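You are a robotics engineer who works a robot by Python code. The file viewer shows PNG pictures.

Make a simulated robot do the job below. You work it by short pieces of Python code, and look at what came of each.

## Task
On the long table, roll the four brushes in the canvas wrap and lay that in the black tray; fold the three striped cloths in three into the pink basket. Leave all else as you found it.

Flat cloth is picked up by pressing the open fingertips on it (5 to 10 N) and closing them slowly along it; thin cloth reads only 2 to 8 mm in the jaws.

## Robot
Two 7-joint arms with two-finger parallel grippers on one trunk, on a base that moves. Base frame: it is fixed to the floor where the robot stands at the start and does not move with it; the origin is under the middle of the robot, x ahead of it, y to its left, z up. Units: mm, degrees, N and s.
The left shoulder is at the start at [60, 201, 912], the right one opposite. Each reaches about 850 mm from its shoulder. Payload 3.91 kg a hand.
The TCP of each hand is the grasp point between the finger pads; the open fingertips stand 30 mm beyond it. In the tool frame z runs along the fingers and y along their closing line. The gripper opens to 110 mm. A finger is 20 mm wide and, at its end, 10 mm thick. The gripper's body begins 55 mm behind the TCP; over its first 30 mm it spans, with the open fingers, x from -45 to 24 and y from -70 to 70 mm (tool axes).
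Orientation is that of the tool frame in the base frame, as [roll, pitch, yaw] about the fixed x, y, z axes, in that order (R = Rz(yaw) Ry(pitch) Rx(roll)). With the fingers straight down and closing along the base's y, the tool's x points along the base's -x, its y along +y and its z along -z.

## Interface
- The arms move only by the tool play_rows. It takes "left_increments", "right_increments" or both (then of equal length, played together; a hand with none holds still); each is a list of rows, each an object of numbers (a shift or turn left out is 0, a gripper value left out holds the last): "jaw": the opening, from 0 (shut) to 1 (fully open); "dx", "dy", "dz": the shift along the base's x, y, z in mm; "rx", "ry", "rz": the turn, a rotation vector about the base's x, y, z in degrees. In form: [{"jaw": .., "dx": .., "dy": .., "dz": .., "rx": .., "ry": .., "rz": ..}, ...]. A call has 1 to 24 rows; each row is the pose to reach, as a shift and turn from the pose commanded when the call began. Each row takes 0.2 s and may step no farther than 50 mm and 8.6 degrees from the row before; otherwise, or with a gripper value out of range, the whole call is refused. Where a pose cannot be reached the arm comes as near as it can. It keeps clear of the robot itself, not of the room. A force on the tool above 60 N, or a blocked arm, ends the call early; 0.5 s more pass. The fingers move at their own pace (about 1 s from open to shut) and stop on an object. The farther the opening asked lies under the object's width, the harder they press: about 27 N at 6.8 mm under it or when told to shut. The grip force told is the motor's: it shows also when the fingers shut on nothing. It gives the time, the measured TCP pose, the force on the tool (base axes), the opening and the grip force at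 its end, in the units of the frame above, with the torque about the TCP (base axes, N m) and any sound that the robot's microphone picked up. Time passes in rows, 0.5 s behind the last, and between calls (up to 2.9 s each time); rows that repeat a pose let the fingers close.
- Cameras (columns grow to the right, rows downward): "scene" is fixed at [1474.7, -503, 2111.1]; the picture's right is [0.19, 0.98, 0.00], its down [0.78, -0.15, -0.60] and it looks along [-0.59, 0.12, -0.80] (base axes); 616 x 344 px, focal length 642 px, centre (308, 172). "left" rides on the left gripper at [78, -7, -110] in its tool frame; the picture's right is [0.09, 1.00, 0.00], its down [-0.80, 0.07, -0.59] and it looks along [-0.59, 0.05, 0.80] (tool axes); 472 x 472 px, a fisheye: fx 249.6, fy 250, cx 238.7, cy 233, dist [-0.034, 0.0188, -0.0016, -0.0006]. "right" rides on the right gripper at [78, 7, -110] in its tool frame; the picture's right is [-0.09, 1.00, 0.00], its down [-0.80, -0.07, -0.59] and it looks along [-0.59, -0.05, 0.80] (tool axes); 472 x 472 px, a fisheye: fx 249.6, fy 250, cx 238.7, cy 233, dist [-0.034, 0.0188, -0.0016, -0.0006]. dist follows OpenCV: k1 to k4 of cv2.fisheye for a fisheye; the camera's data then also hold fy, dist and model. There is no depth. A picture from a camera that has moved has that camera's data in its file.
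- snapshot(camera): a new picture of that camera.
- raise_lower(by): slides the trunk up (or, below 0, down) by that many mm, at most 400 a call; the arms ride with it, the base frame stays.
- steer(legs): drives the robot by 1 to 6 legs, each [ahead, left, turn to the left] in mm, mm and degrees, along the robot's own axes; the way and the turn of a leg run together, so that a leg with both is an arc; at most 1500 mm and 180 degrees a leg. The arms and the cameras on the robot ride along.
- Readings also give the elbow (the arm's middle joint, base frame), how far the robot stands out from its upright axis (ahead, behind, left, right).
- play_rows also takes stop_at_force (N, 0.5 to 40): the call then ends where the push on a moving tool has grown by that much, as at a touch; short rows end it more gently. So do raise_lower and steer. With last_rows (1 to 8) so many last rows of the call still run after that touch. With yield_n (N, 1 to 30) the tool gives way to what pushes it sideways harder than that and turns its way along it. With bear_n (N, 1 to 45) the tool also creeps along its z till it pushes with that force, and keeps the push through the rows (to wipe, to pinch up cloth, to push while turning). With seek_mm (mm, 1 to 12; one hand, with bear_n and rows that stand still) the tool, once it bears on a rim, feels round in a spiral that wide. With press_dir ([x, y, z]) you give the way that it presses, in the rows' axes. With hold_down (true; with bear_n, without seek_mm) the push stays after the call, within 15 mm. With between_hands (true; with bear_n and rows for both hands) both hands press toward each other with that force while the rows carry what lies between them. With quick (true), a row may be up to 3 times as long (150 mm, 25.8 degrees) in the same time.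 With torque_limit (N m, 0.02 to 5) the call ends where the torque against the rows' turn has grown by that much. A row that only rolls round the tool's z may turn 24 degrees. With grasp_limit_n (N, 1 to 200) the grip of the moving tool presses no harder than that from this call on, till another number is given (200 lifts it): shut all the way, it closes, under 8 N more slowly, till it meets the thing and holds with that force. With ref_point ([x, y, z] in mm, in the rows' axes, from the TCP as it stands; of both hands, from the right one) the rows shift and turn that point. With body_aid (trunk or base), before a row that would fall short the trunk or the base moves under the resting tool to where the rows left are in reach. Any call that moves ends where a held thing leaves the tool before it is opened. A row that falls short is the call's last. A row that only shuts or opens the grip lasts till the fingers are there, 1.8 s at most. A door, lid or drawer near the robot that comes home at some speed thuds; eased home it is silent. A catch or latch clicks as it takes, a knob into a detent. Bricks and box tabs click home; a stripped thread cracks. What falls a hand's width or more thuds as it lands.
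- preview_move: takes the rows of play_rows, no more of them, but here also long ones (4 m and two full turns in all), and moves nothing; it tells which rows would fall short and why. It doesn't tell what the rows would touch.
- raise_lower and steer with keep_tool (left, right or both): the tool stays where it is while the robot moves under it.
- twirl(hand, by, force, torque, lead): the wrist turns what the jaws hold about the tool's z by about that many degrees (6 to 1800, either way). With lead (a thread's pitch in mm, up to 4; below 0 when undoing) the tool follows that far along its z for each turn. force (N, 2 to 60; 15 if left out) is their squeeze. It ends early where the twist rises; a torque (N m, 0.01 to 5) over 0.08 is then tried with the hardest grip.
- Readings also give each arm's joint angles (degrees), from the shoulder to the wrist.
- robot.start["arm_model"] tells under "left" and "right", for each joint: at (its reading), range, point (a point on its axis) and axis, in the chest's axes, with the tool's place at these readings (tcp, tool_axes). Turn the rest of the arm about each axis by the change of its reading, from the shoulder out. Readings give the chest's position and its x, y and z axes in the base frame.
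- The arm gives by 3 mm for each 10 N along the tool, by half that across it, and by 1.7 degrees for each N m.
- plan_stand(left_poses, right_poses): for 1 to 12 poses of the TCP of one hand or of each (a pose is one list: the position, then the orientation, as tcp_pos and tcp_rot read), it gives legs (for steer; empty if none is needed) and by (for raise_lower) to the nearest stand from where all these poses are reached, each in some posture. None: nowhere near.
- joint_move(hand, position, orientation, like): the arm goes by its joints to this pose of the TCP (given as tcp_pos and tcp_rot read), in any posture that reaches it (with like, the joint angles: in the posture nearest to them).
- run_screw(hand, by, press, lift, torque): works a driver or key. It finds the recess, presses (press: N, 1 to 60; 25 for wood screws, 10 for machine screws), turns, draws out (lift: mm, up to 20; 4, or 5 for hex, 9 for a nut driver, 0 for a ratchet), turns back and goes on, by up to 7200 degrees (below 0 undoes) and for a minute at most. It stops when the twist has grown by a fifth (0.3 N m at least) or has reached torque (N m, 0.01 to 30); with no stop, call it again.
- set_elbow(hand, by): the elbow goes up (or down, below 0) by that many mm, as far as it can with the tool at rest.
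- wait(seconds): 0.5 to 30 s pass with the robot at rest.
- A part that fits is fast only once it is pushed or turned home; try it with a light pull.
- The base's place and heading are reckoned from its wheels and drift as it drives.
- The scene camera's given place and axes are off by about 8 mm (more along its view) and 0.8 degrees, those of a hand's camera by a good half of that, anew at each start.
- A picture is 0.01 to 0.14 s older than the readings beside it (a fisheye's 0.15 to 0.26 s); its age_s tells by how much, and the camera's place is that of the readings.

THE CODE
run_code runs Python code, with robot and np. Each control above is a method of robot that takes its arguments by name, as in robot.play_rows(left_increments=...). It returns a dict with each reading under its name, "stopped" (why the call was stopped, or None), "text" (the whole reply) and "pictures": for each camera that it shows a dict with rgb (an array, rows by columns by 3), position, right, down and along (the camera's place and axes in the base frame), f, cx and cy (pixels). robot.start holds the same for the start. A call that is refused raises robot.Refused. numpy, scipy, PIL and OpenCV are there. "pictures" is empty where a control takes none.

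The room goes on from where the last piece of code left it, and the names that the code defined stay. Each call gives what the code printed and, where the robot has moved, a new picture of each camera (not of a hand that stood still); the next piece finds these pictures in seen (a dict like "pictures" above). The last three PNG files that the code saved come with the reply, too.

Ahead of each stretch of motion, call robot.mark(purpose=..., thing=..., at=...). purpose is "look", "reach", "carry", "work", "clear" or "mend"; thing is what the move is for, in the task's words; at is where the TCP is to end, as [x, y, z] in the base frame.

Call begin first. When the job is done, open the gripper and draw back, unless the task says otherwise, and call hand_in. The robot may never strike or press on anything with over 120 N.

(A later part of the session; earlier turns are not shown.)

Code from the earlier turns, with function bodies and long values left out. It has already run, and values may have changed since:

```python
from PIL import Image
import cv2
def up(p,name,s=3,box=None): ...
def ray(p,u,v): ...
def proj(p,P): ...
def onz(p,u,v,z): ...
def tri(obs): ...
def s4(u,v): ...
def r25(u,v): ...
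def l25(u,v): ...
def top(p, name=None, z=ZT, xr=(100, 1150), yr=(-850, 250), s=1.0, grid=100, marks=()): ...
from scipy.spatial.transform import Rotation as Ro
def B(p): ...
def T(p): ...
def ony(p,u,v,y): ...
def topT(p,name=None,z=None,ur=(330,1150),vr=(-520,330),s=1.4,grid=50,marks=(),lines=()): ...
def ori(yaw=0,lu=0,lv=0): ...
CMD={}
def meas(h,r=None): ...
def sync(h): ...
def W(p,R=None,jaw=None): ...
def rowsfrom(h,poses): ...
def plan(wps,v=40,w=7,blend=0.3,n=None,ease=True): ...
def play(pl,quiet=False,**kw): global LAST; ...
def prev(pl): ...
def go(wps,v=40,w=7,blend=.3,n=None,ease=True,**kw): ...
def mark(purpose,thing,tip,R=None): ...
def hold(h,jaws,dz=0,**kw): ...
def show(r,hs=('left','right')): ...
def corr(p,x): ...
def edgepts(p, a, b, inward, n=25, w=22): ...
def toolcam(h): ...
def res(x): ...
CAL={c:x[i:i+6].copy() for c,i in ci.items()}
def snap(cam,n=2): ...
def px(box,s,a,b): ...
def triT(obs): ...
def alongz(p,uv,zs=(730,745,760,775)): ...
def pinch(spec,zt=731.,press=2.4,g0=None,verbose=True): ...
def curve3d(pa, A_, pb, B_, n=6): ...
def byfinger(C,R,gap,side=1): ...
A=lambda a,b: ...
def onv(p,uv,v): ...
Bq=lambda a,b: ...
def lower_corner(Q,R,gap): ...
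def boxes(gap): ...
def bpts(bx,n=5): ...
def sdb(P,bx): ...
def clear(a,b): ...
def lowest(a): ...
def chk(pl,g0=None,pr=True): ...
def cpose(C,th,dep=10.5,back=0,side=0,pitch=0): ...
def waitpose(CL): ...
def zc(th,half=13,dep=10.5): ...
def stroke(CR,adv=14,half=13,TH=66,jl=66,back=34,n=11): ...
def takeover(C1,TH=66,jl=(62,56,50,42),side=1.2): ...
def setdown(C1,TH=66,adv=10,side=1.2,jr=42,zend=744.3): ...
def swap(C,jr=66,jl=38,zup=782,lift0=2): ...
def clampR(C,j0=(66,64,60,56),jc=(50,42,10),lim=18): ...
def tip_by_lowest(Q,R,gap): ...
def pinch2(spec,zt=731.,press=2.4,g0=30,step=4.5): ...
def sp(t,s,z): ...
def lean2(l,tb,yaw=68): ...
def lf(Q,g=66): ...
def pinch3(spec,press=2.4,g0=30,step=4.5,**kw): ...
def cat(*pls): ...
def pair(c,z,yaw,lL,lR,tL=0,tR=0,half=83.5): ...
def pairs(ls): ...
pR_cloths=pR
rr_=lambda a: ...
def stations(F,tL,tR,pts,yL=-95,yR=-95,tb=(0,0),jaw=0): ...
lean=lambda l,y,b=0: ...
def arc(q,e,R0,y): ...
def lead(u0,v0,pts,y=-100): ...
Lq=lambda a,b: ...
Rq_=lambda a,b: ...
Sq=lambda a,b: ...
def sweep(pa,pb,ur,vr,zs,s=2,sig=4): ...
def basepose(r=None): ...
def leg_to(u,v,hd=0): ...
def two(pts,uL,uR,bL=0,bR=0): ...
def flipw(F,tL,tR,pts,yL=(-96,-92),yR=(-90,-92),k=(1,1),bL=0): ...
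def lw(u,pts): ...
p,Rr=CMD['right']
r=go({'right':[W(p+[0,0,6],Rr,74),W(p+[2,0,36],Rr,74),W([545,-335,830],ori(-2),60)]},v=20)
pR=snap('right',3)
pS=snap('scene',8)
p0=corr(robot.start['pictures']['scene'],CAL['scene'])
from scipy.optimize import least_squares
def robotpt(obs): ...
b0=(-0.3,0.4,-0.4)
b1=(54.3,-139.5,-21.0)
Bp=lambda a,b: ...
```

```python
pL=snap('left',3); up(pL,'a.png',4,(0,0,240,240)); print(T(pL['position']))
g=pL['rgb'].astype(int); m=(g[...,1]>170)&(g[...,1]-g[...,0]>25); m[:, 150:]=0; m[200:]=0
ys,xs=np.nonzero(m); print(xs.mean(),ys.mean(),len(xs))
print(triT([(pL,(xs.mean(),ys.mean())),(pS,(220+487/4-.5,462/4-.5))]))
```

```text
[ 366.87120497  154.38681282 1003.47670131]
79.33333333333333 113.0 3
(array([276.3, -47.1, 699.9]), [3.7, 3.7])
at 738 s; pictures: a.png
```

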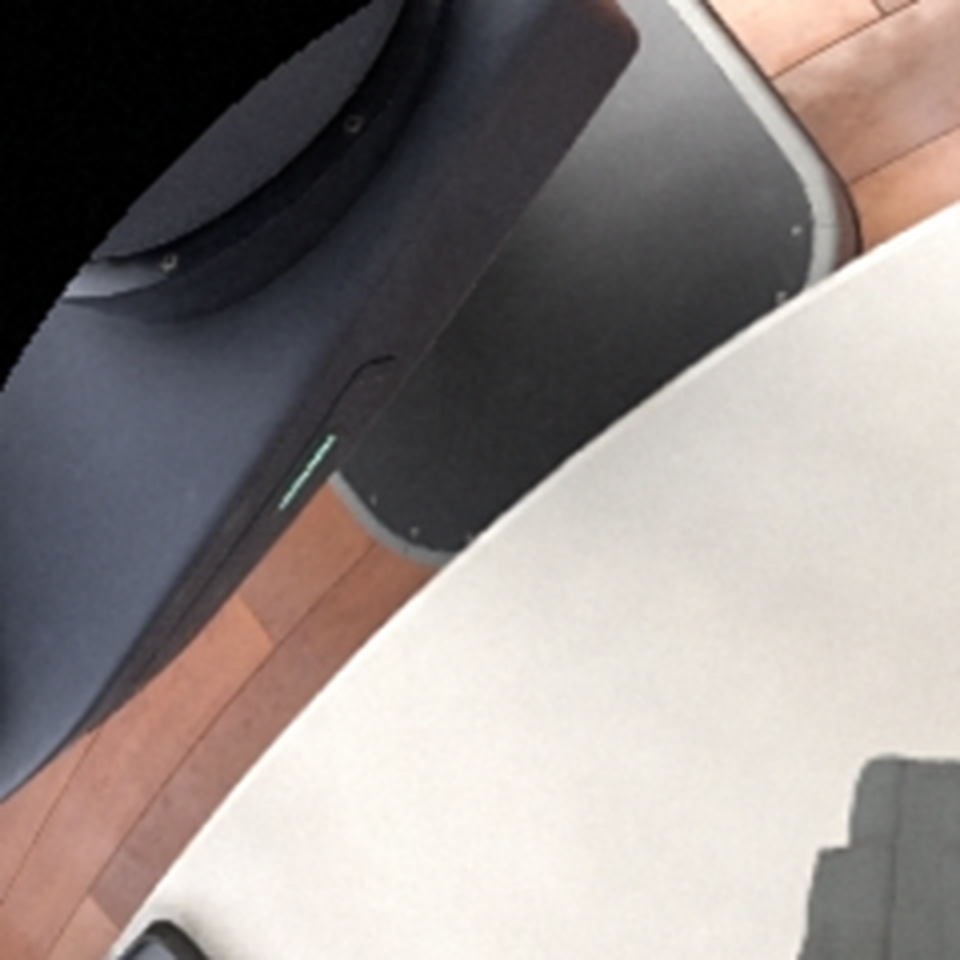

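```python
mark('reach','striped cloths',(650,-300,995),ori(0))
r=robot.raise_lower(by=170); LAST=r; sync('left'); sync('right'); show(r)
leg=leg_to(205,-75,0); print(leg)
if not r['stopped']:
    r=robot.steer(legs=[leg]); LAST=r; sync('left'); sync('right'); show(r); print(basepose())
print([l for l in r['text'].split('\n') if 'elbow' in l or 'stands' in l or 'chest p' in l])
pS=snap('scene',2); up(pS,'s.png',2)
pR=snap('right',3); up(pR,'r.png',2)
```

```text
L tip [ 432.5  107.5 1029.5] lean [-0.1  0.1] F [-0.2  0.2  0.1] gap 0.0 g 20.2 j [30, 2, 42, 120, -23, 65, -14]
R tip [ 544.3 -334.3  994.2] lean [ 0.2 -0.2] F [ 0.1 -0.5 -0.4] gap 61.1 g 0.0 j [39, 32, 58, 102, -48, 74, 38]
[104.0, 35.2, -0.2]
L tip [ 508.3  134.4 1030.2] lean [-0.   0.1] F [ 0.   0.2 -0.2] gap 0.0 g 19.9 j [30, 2, 42, 120, -23, 65, -14]
R tip [ 620. -308.  995.] lean [ 0.2 -0.2] F [ 0.3  0.4 -0.5] gap 61.1 g 0.0 j [39, 31, 58, 102, -47, 74, 38]
  | stops so far: 1 stopped in leg 1: the robot was blocked (base on something outside, ahead, 0.25 m up); the commanded pose is now the measured one
(array([171.11363974, -79.1796836 ]), 0.1999999999999993)
['left_elbow: [313.0, 136.0, 1398.0]', 'right_elbow: [174.0, -588.0, 1316.0]', 'stands out: [500.0, 290.0, 390.0, 480.0]', 'chest position: [135.6, -140.6, 1082.0]']
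at 746 s; pictures: scene, right, left, s.png, r.png
```

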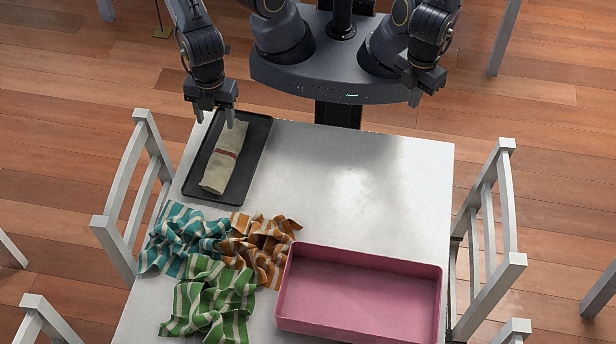

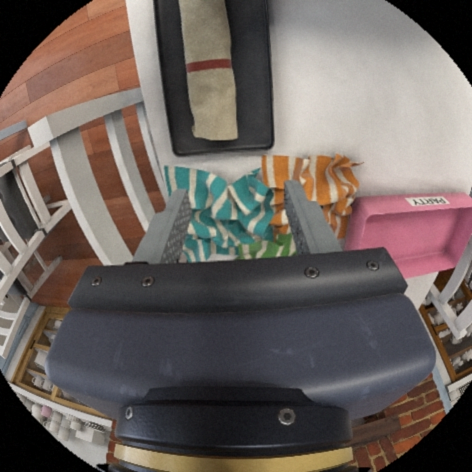

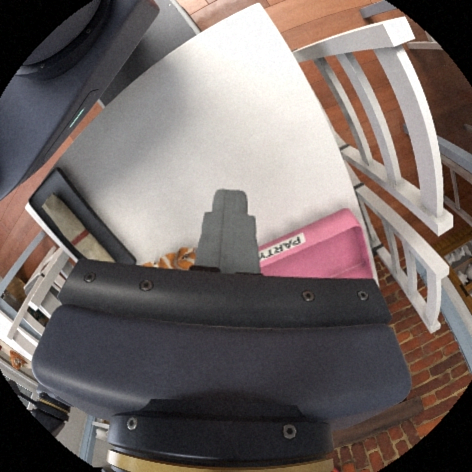

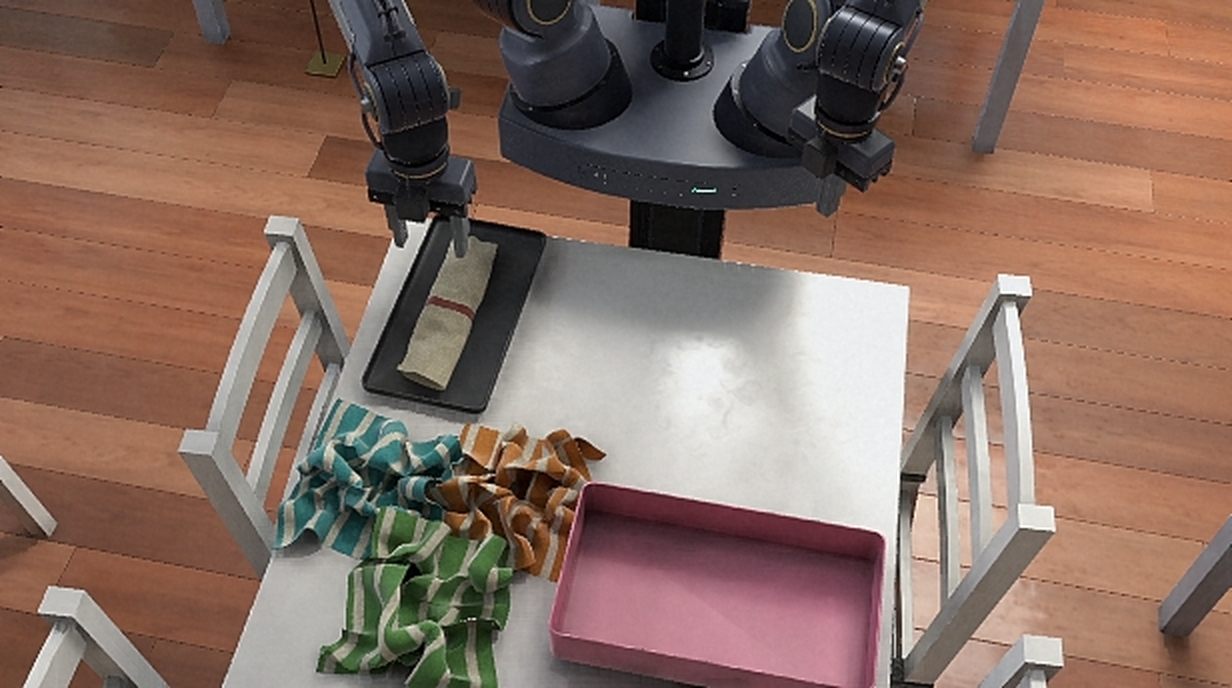

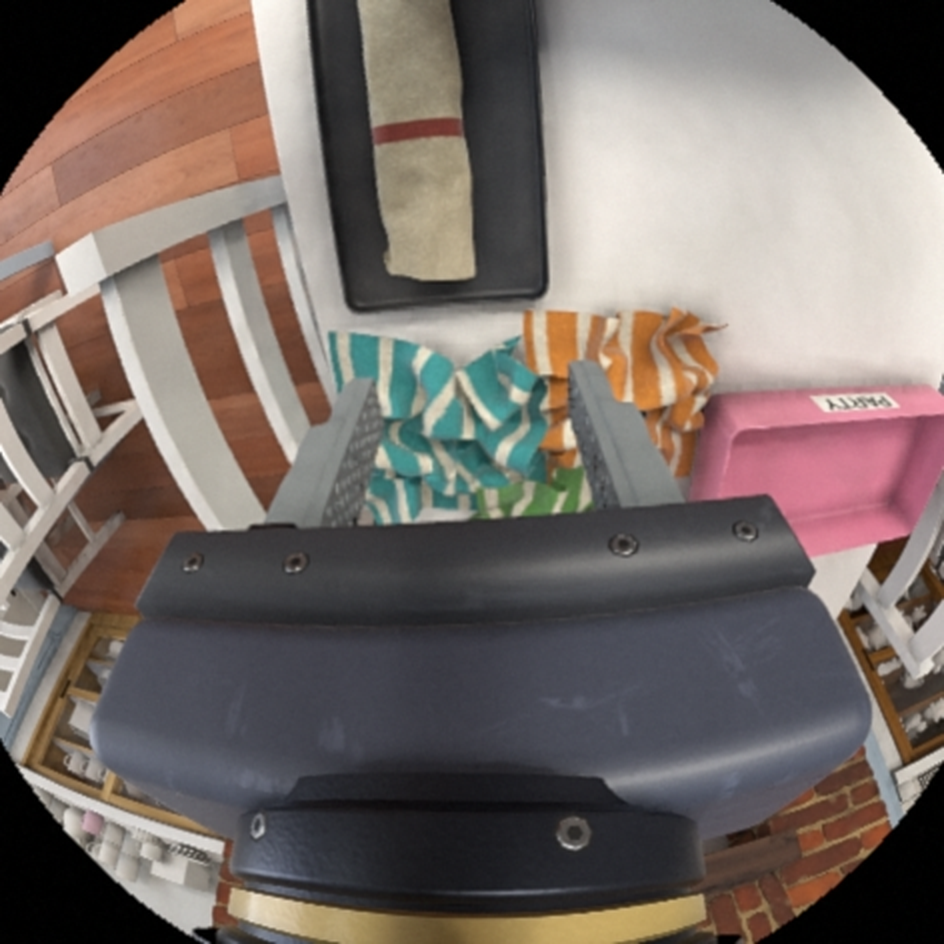

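```python
print(T(np.array([135.6,-140.6,0])))
pS=snap('scene',6)
d=np.abs(pS['rgb'].astype(int)-p0['rgb'].astype(int)).mean(-1)
Image.fromarray(np.clip(d*4,0,255).astype(np.uint8)).resize((1232,688)).save('a.png')
def shift(pa,pb,z,ur,vr,s=2):
    a=topT(pa,None,z,ur,vr,s).mean(-1).astype(np.float32); b=topT(pb,None,z,ur,vr,s).mean(-1).astype(np.float32)
    wm=np.eye(2,3,dtype=np.float32)
    cc,wm=cv2.findTransformECC(a,b,wm,cv2.MOTION_EUCLIDEAN,(3,200,1e-6),None,5)
    c=np.array([a.shape[1]/2,a.shape[0]/2]); dd=(wm[:,:2]@c+wm[:,2]-c)/s
    return round(cc,2),(-dd[::-1]).round(1),round(np.degrees(np.arctan2(wm[1,0],wm[0,0])),2)
for nm,box in {'Lchair':(490,130,530,270),'Rchair':(85,105,160,240),'basket':(280,240,450,340),'tablecorner':(430,135,470,160)}.items():
    a=p0['rgb'][box[1]:box[3],box[0]:box[2]].mean(-1).astype(np.float32); b=pS['rgb'][box[1]:box[3],box[0]:box[2]].mean(-1).astype(np.float32)
    wm=np.eye(2,3,dtype=np.float32); cc,wm=cv2.findTransformECC(a,b,wm,cv2.MOTION_TRANSLATION,(3,200,1e-6),None,3); print(nm,round(cc,2),wm[:,2].round(2))
print('cloths: now vs before',shift(pR_cloths,pR,733,(670,730),(-450,-200)))
topT(pR,'b.png',z=735,ur=(630,830),vr=(-470,-50),s=2.6,grid=25)
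```

```text
[177.267522   -82.04843475   0.        ]
Lchair 0.99 [-0.08  0.28]
Rchair 0.97 [0.02 0.  ]
basket 0.98 [0.12 0.13]
tablecorner 0.99 [ 0.17 -0.09]
cloths: now vs before (0.34, array([-22.3,   1.8]), np.float32(3.09))
at 746 s; pictures: a.png, b.png
```

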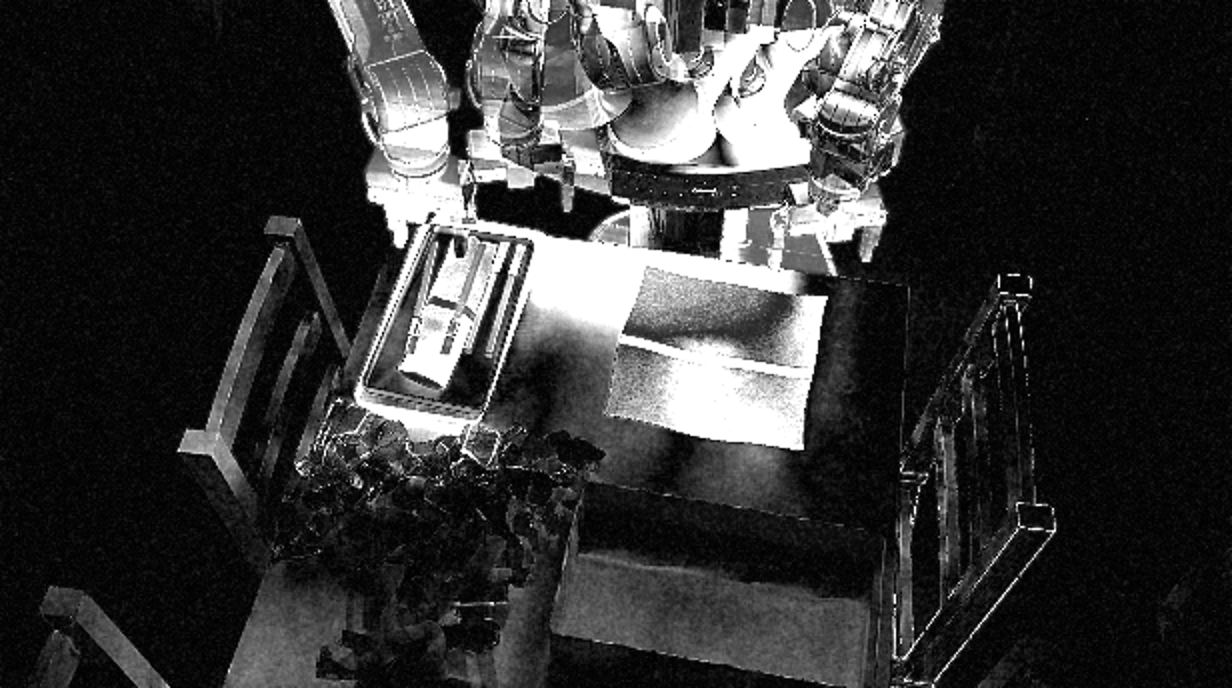

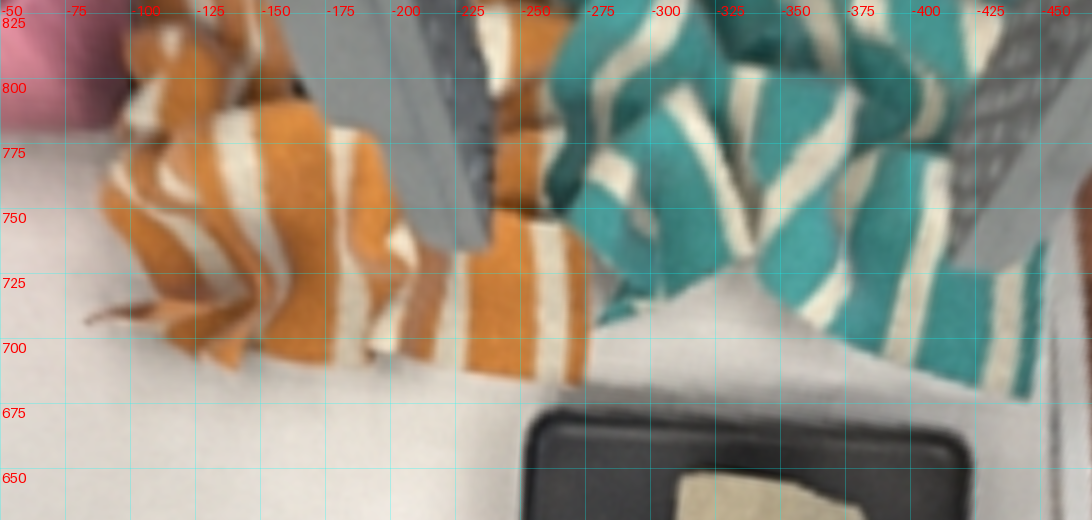

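```python
RU=ori(-90)
mark('reach','orange striped cloth',(702,-266,731),RU)
pl=plan({'left':[W([620,20,900],ori(-75),20),W([700,-85,815],RU,28)],
         'right':[W([665,-290,880],ori(-62),40),W([703,-275,800],RU,26)]},v=40,w=8.3,blend=.4)
o=chk(pl,pr=False); print(o.min(0),len(pl['left'])); r=prev(pl)
if 'every row' in r['text'] and o[:,0].min()>8: r=play(pl)
pL=snap('left',3);pR2=snap('right',3);pS=snap('scene',3)
up(pL,'a.png',4,(130,60,380,280)); up(pR2,'b.png',4,(130,60,380,280)); up(pS,'c.png',7,(200,180,330,280))
```

```text
[ 45. 815. 800.] 13
preview 13 rows: every row is in reach
L tip [699.  -85.2 816. ] lean [0.1 0. ] F [-0.1  0.1 -0.2] gap 26.9 g 0.0 j [-1, 70, 34, 78, -61, 63, -31]
R tip [ 702.1 -276.1  799.7] lean [-0.1 -0.1] F [ 0.2  0.2 -0.3] gap 26.2 g 0.0 j [19, 57, 27, 89, -57, 53, 129]
  | stops so far: 1
at 750 s; pictures: scene, right, left, a.png, b.png, c.png
```

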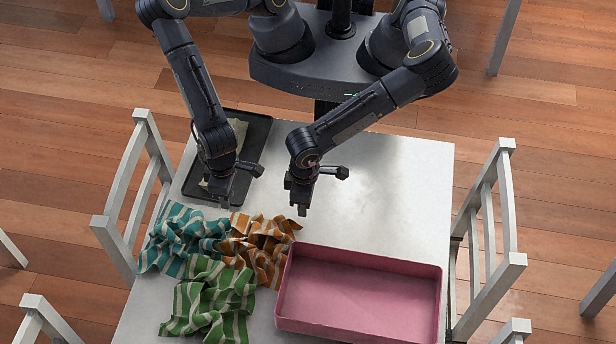

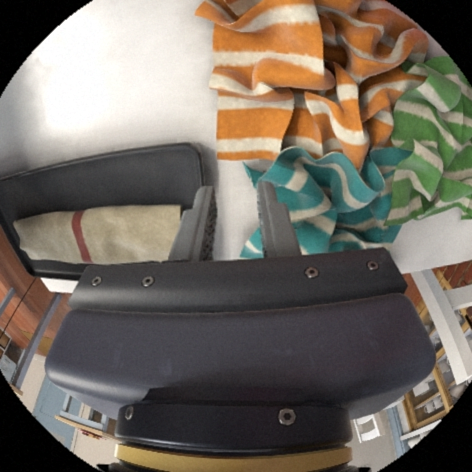

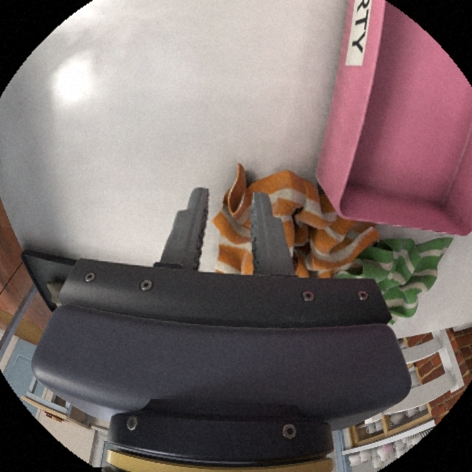

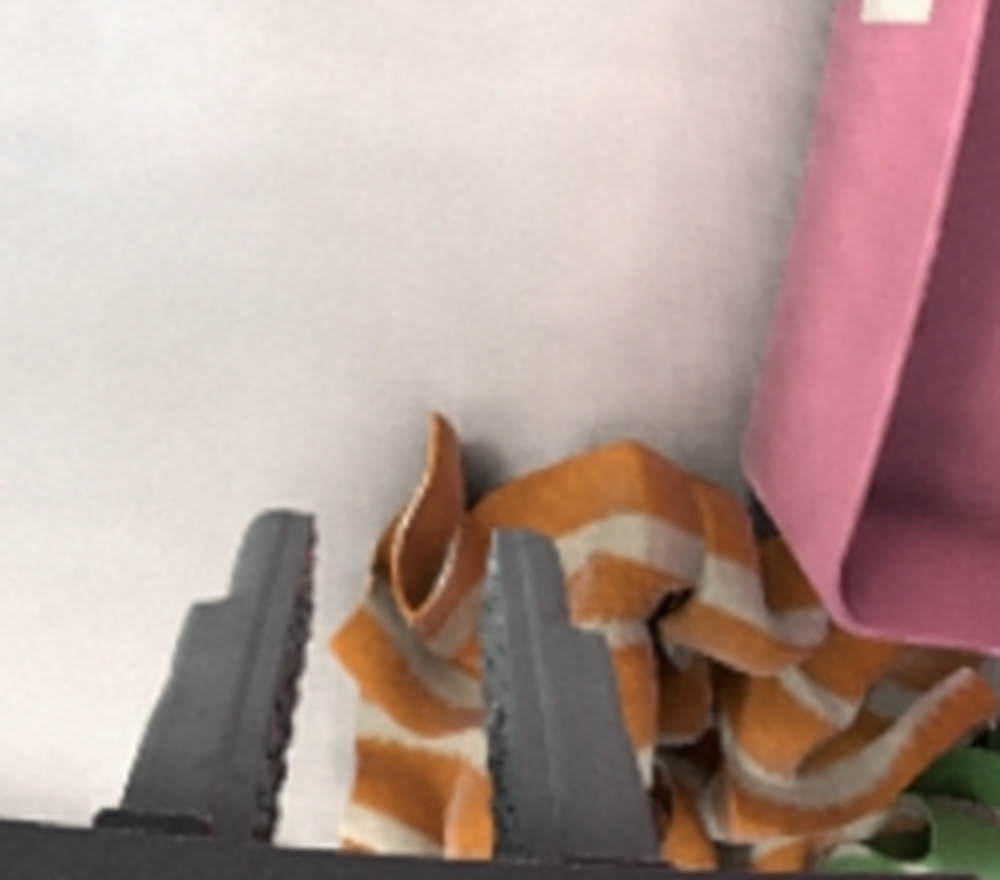

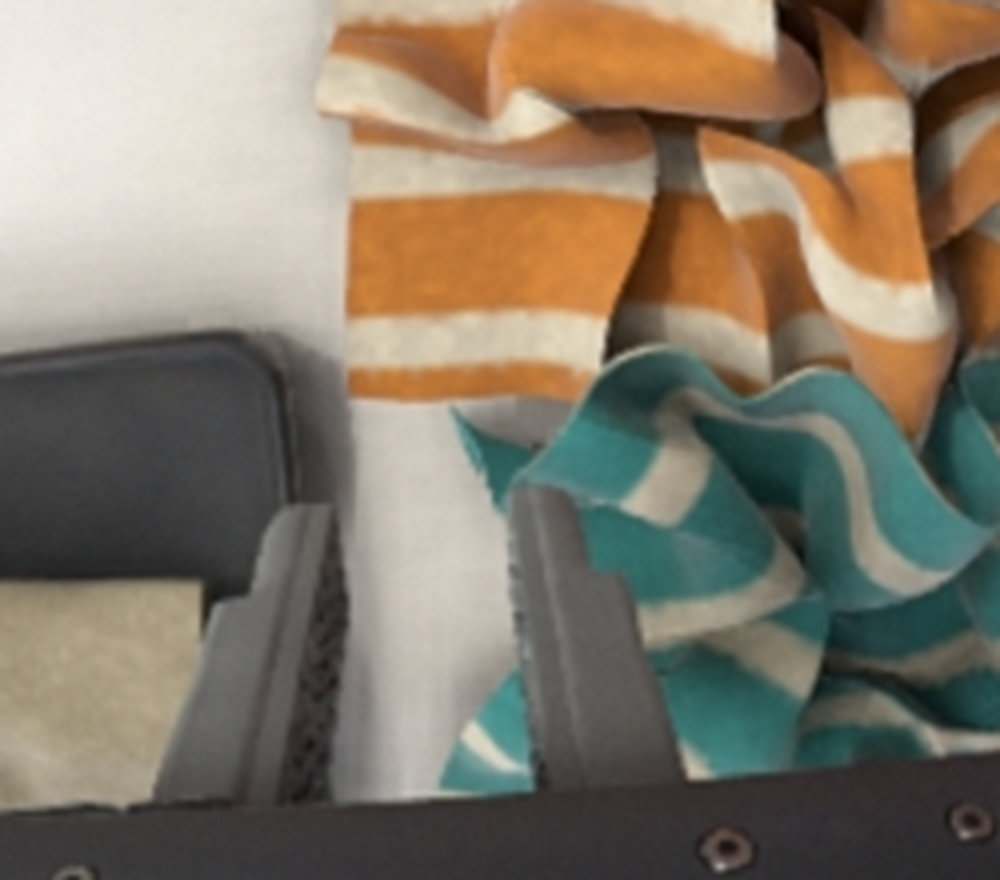

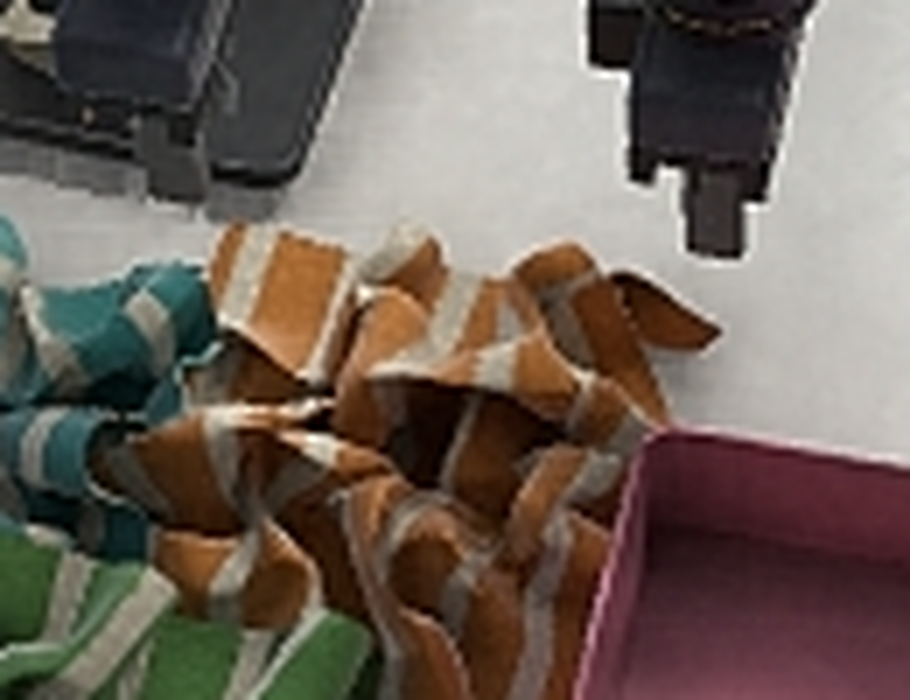

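```python
A=lambda a,b:(130+a/4-.5+.125,60+b/4-.5+.125)
S7=lambda a,b:(200+a/7-.43,180+b/7-.43)
print('tip',triT([(pL,A(436,411)),(pS,S7(722,330)),(pR,(727/2-.25,326/2-.25))]))
print('tip L+R',triT([(pL,A(436,411)),(pR,(727/2-.25,326/2-.25))]))
print('apex',triT([(pL,A(418,618)),(pS,S7(612,273))]))
print('low corner',triT([(pL,A(468,505)),(pS,S7(700,350))]))
print('R corner',T(onz(pR2,*A(348,398),731)).round(1), 'side edge',T(onz(pR2,*A(480,400),731)).round(1),T(onz(pR2,*A(585,398),736)).round(1))
print('teal tip',triT([(pR2,A(451,406)),(pR,(521/2,336/2))]))
topT(pL,'a.png',z=745,ur=(660,770),vr=(-170,-60),s=7,grid=10)
topT(pR2,'b.png',z=732,ur=(660,780),vr=(-320,-200),s=7,grid=10)
up(pR,'c.png',9,(305,140,385,200))
```

```text
tip (array([705.8, -84.9, 741.3]), [1.3, 1.7, 1.3])
tip L+R (array([706.6, -85.6, 739.6]), [0.6, 0.6])
apex (array([ 706.9, -123.3,  770.9]), [0.1, 0.1])
low corner (array([718.8, -94.4, 756.1]), [7.2, 7.2])
R corner [ 684. -274.  731.] side edge [ 713.4 -277.2  731. ] [ 736.5 -276.5  736. ]
teal tip (array([ 706.9, -277.9,  732. ]), [0.1, 0.1])
at 750 s; pictures: a.png, b.png, c.png
```

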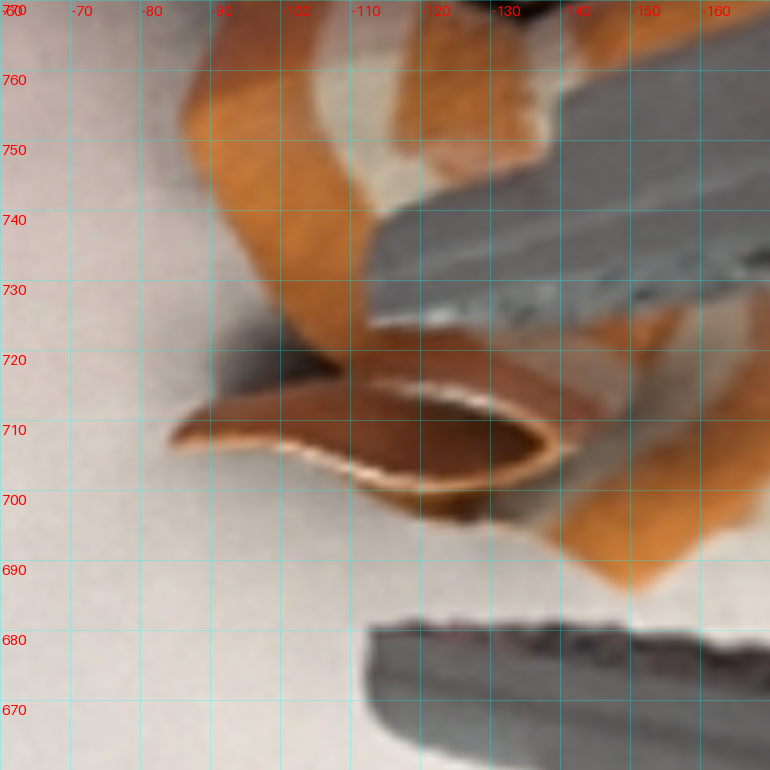

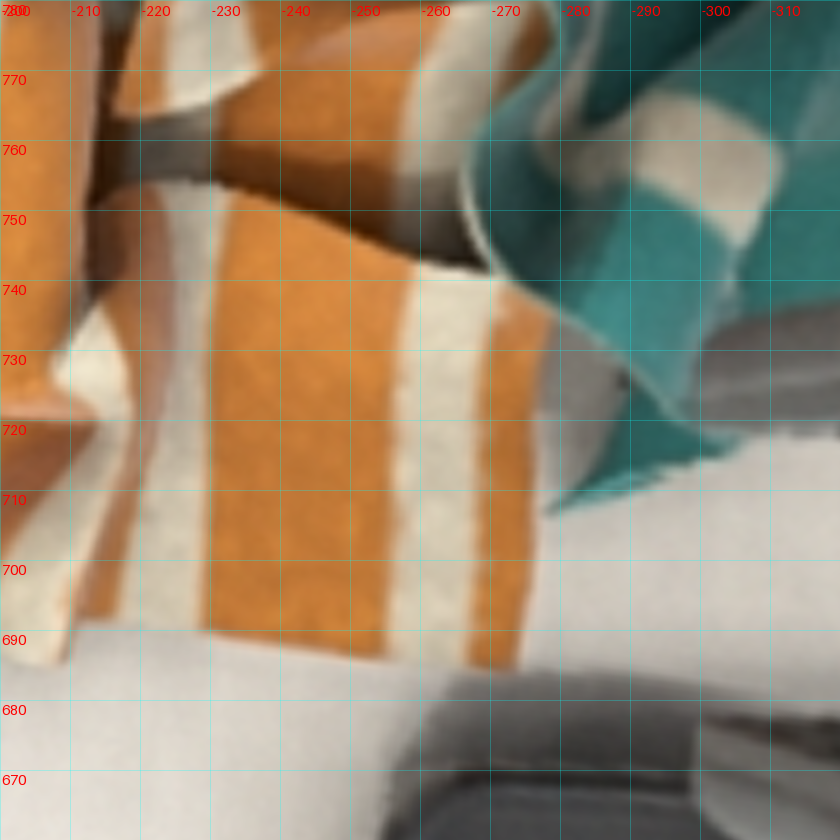

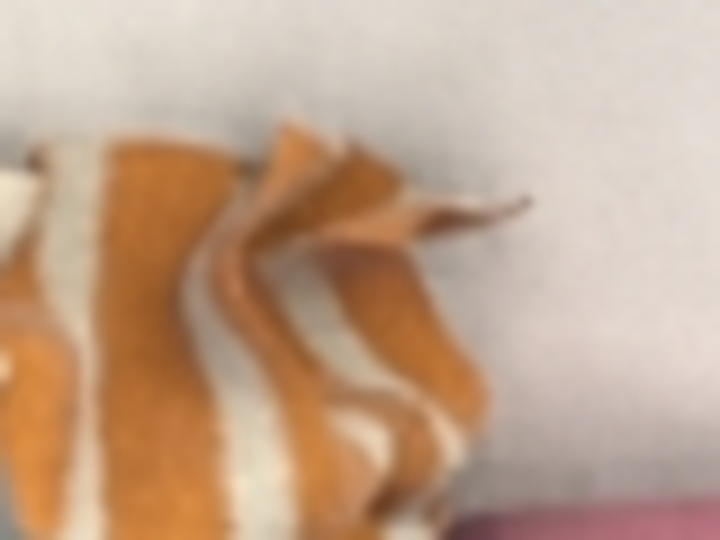

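```python
sync('left'); sync('right')
ppR=pinch3({'right':(706,-263.5,731.,RU,0)},g0=23)['right']
n=len(ppR)
cL=np.array([707,-92.5,732.5])
ppL=[(cL+[0,0,3],RU,None),(cL+[0,0,1],RU,None),(cL,RU,None)]+[(cL,RU,q[2]) for q in ppR[3:]]
ppL=[(p,R_,(None if j is None else min(j,20))) for p,R_,j in ppL]
pp={'left':ppL,'right':ppR}
pa=plan({'left':[W(cL+[0,3,42],RU,20),W(cL+[0,0,10],RU,20)],'right':[W(ppR[0][0]+[0,0,36],RU,23),W(ppR[0][0]+[0,0,8],RU,23)]},v=18,w=6,blend=.2)
o=chk(cat(pa,pp),pr=False); print(o.min(0)); r=prev(cat(pa,pp))
if 'every row' in r['text'] and o[:,0].min()>5:
    r=play(cat(pa,pp),grasp_limit_n=200)
    print(r['left_finger_gap'],r['right_finger_gap'])
    if r['right_finger_gap']>1.0:
        mark('carry','orange striped cloth',(712,-268,800),RU)
        pl=plan({'left':[W([704,-88,760],RU,0),W([700,-66,810],RU,0)],'right':[W([705,-262,757],RU,0),W([703,-262,800],RU,0)]},v=16,w=6,blend=.25)
        r=play(pl)
pL=snap('left',1);pR2=snap('right',1);pS=snap('scene',2)
up(pL,'a.png',4,(130,60,380,280)); up(pR2,'b.png',3,(80,0,400,280)); up(pS,'c.png',5,(170,150,350,320))
```

```text
[ 26.   732.5  728.52]
preview 13 rows: every row is in reach
L tip [706.8 -92.2 731.9] lean [-0.4  0.2] F [ 0.2 -0.   0.3] gap 1.9 g 27.1 j [-1, 80, 30, 72, -66, 56, -31]
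R tip [ 707.  -263.4  731.6] lean [-0.3  0.1] F [ 0.9 -0.8  7.1] gap 10.2 g 25.2 j [17, 66, 23, 84, -62, 47, 132]
  | stops so far: 1
1.9 10.2
L tip [700.2 -65.7 810. ] lean [-0.4  0.2] F [-0.   0.1 -0.4] gap 1.9 g 27.3 j [1, 69, 34, 80, -62, 61, -32]
R tip [ 702.9 -260.8  800.4] lean [-0.1  0.1] F [ 0.4  0.3 -0.4] gap 2.6 g 5.0 j [17, 58, 27, 88, -58, 53, 131]
  | stops so far: 1
at 756 s; pictures: scene, right, left, a.png, b.png, c.png
```

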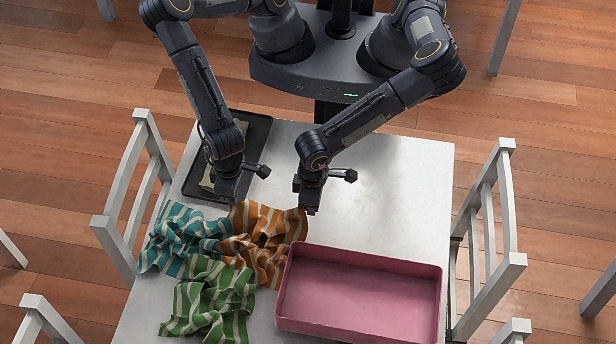

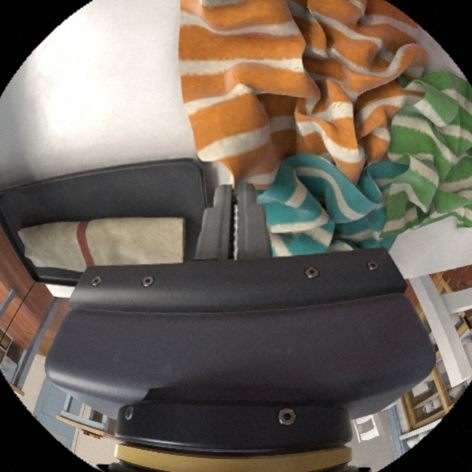

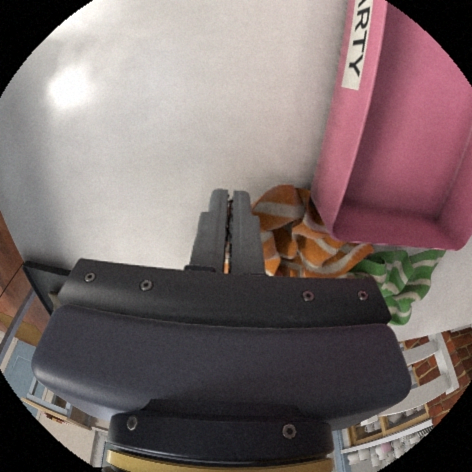

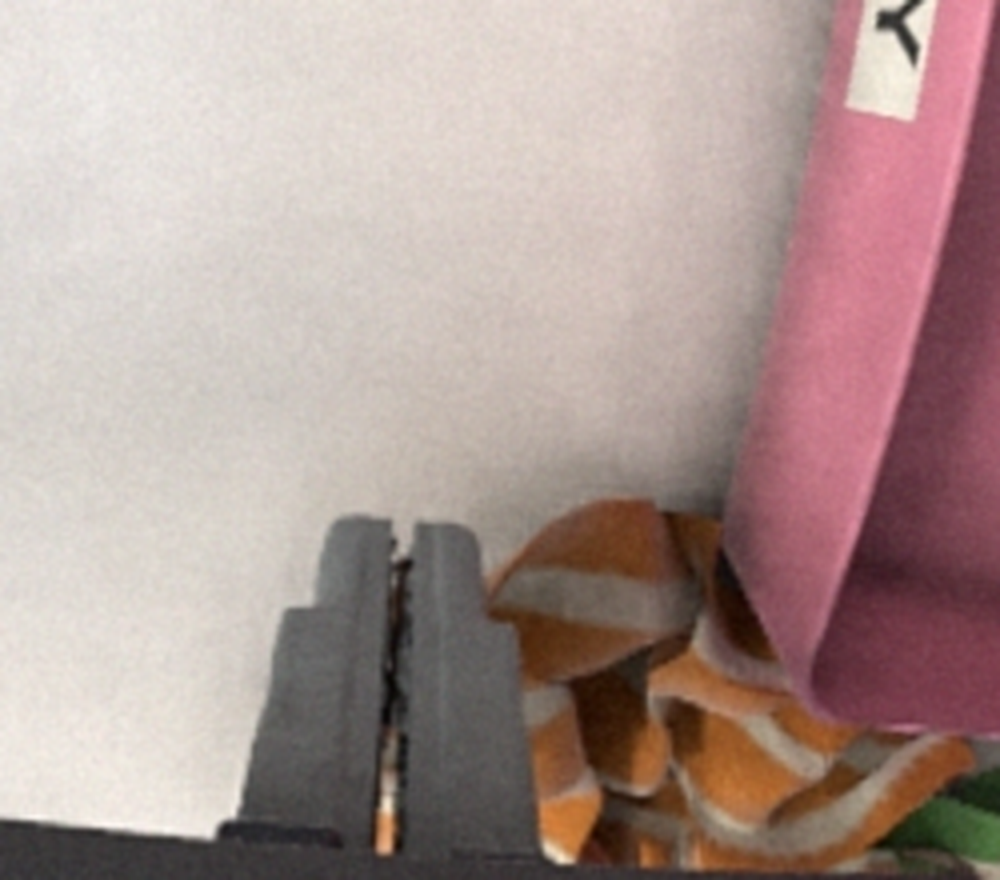

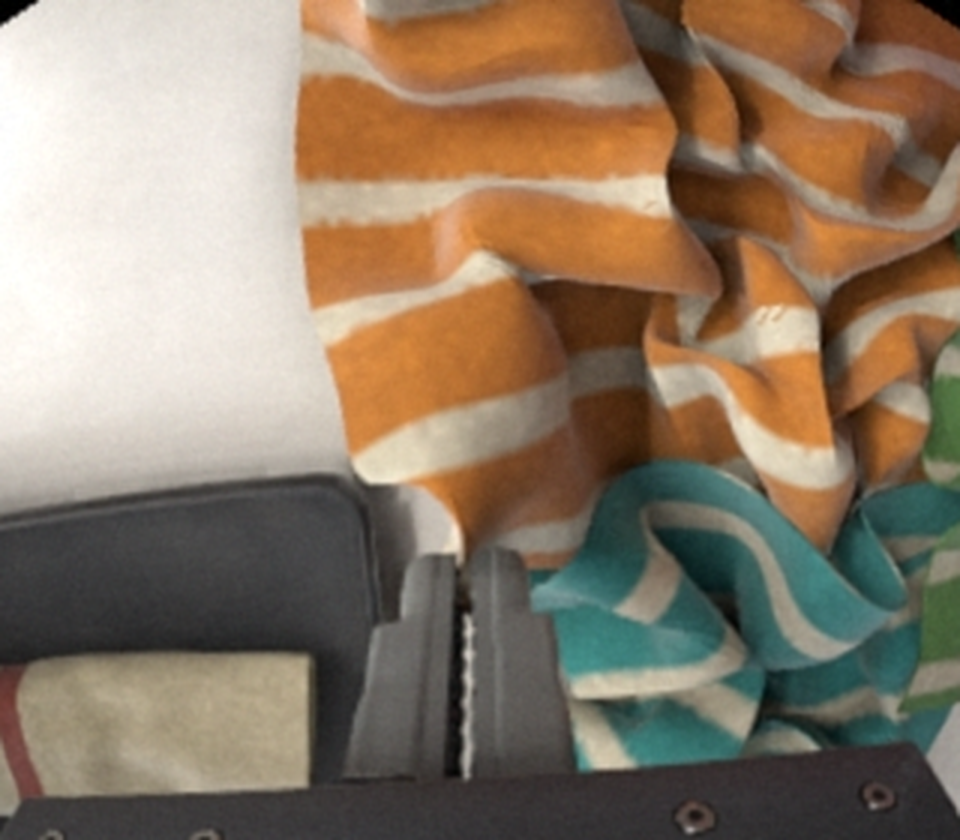

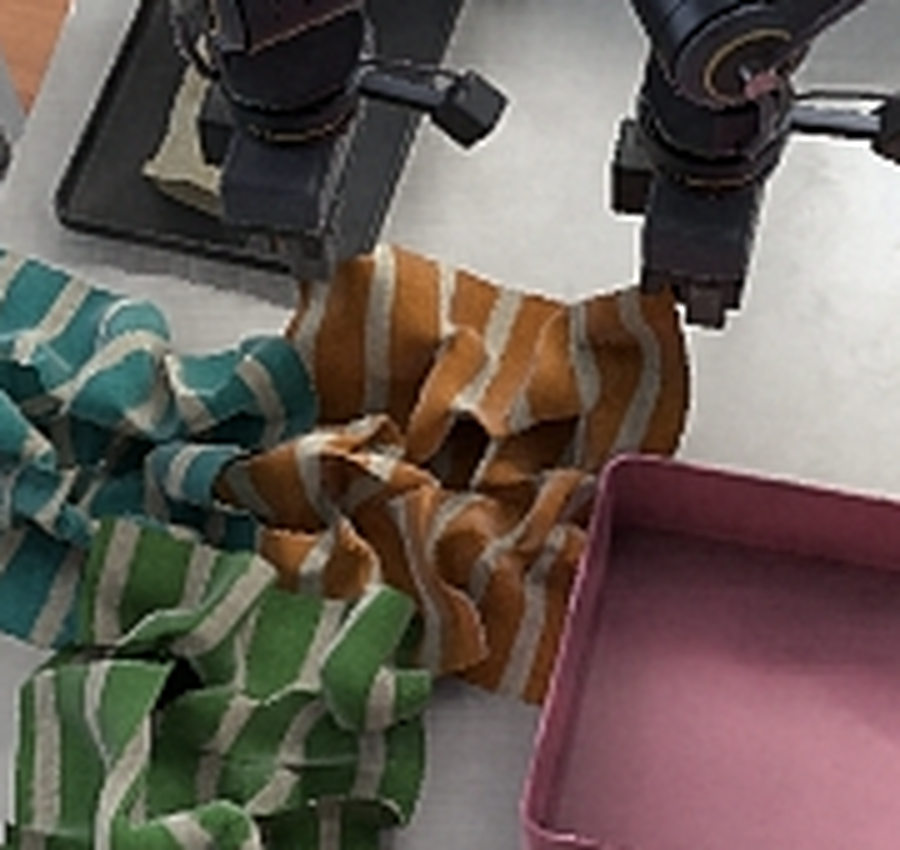

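```python
mark('carry','orange striped cloth',(680,-190,1050),RU)
pl=plan({'left':[W([660,-30,860],RU,0),W([640,15,950],lean(0,-90,4),0),W([660,38,1055],lean(0,-90,10),0)],
         'right':[W([660,-242,850],RU,0),W([640,-205,940],lean(0,-90,4),0),W([660,-184,1045],lean(0,-90,10),0)]},v=26,w=6,blend=.4)
o=chk(pl,pr=False); print(o.min(0),len(pl['left'])); r=prev(pl)
if 'every row' in r['text'] and o[:,0].min()>8: r=play(pl)
pL=snap('left',1);pR2=snap('right',1);pS=snap('scene',4)
up(pL,'a.png',2); up(pR2,'b.png',2); up(pS,'c.png',4,(130,80,400,344))
```

```text
[ 53.94725139 819.21016059 809.21016059] 13
preview 13 rows: every row is in reach
L tip [ 660.6   38.4 1054.5] lean [-10.1   0.1] F [ 0.5 -0.  -0.1] gap 1.9 g 27.2 j [14, 31, 48, 95, -47, 73, -43]
R tip [ 659.5 -182.8 1046. ] lean [-9.7  0. ] F [ 0.8  0.2 -0.3] gap 2.6 g 4.9 j [6, 30, 40, 95, -44, 70, 138]
  | stops so far: 1
at 762 s; pictures: scene, right, left, a.png, b.png, c.png
```

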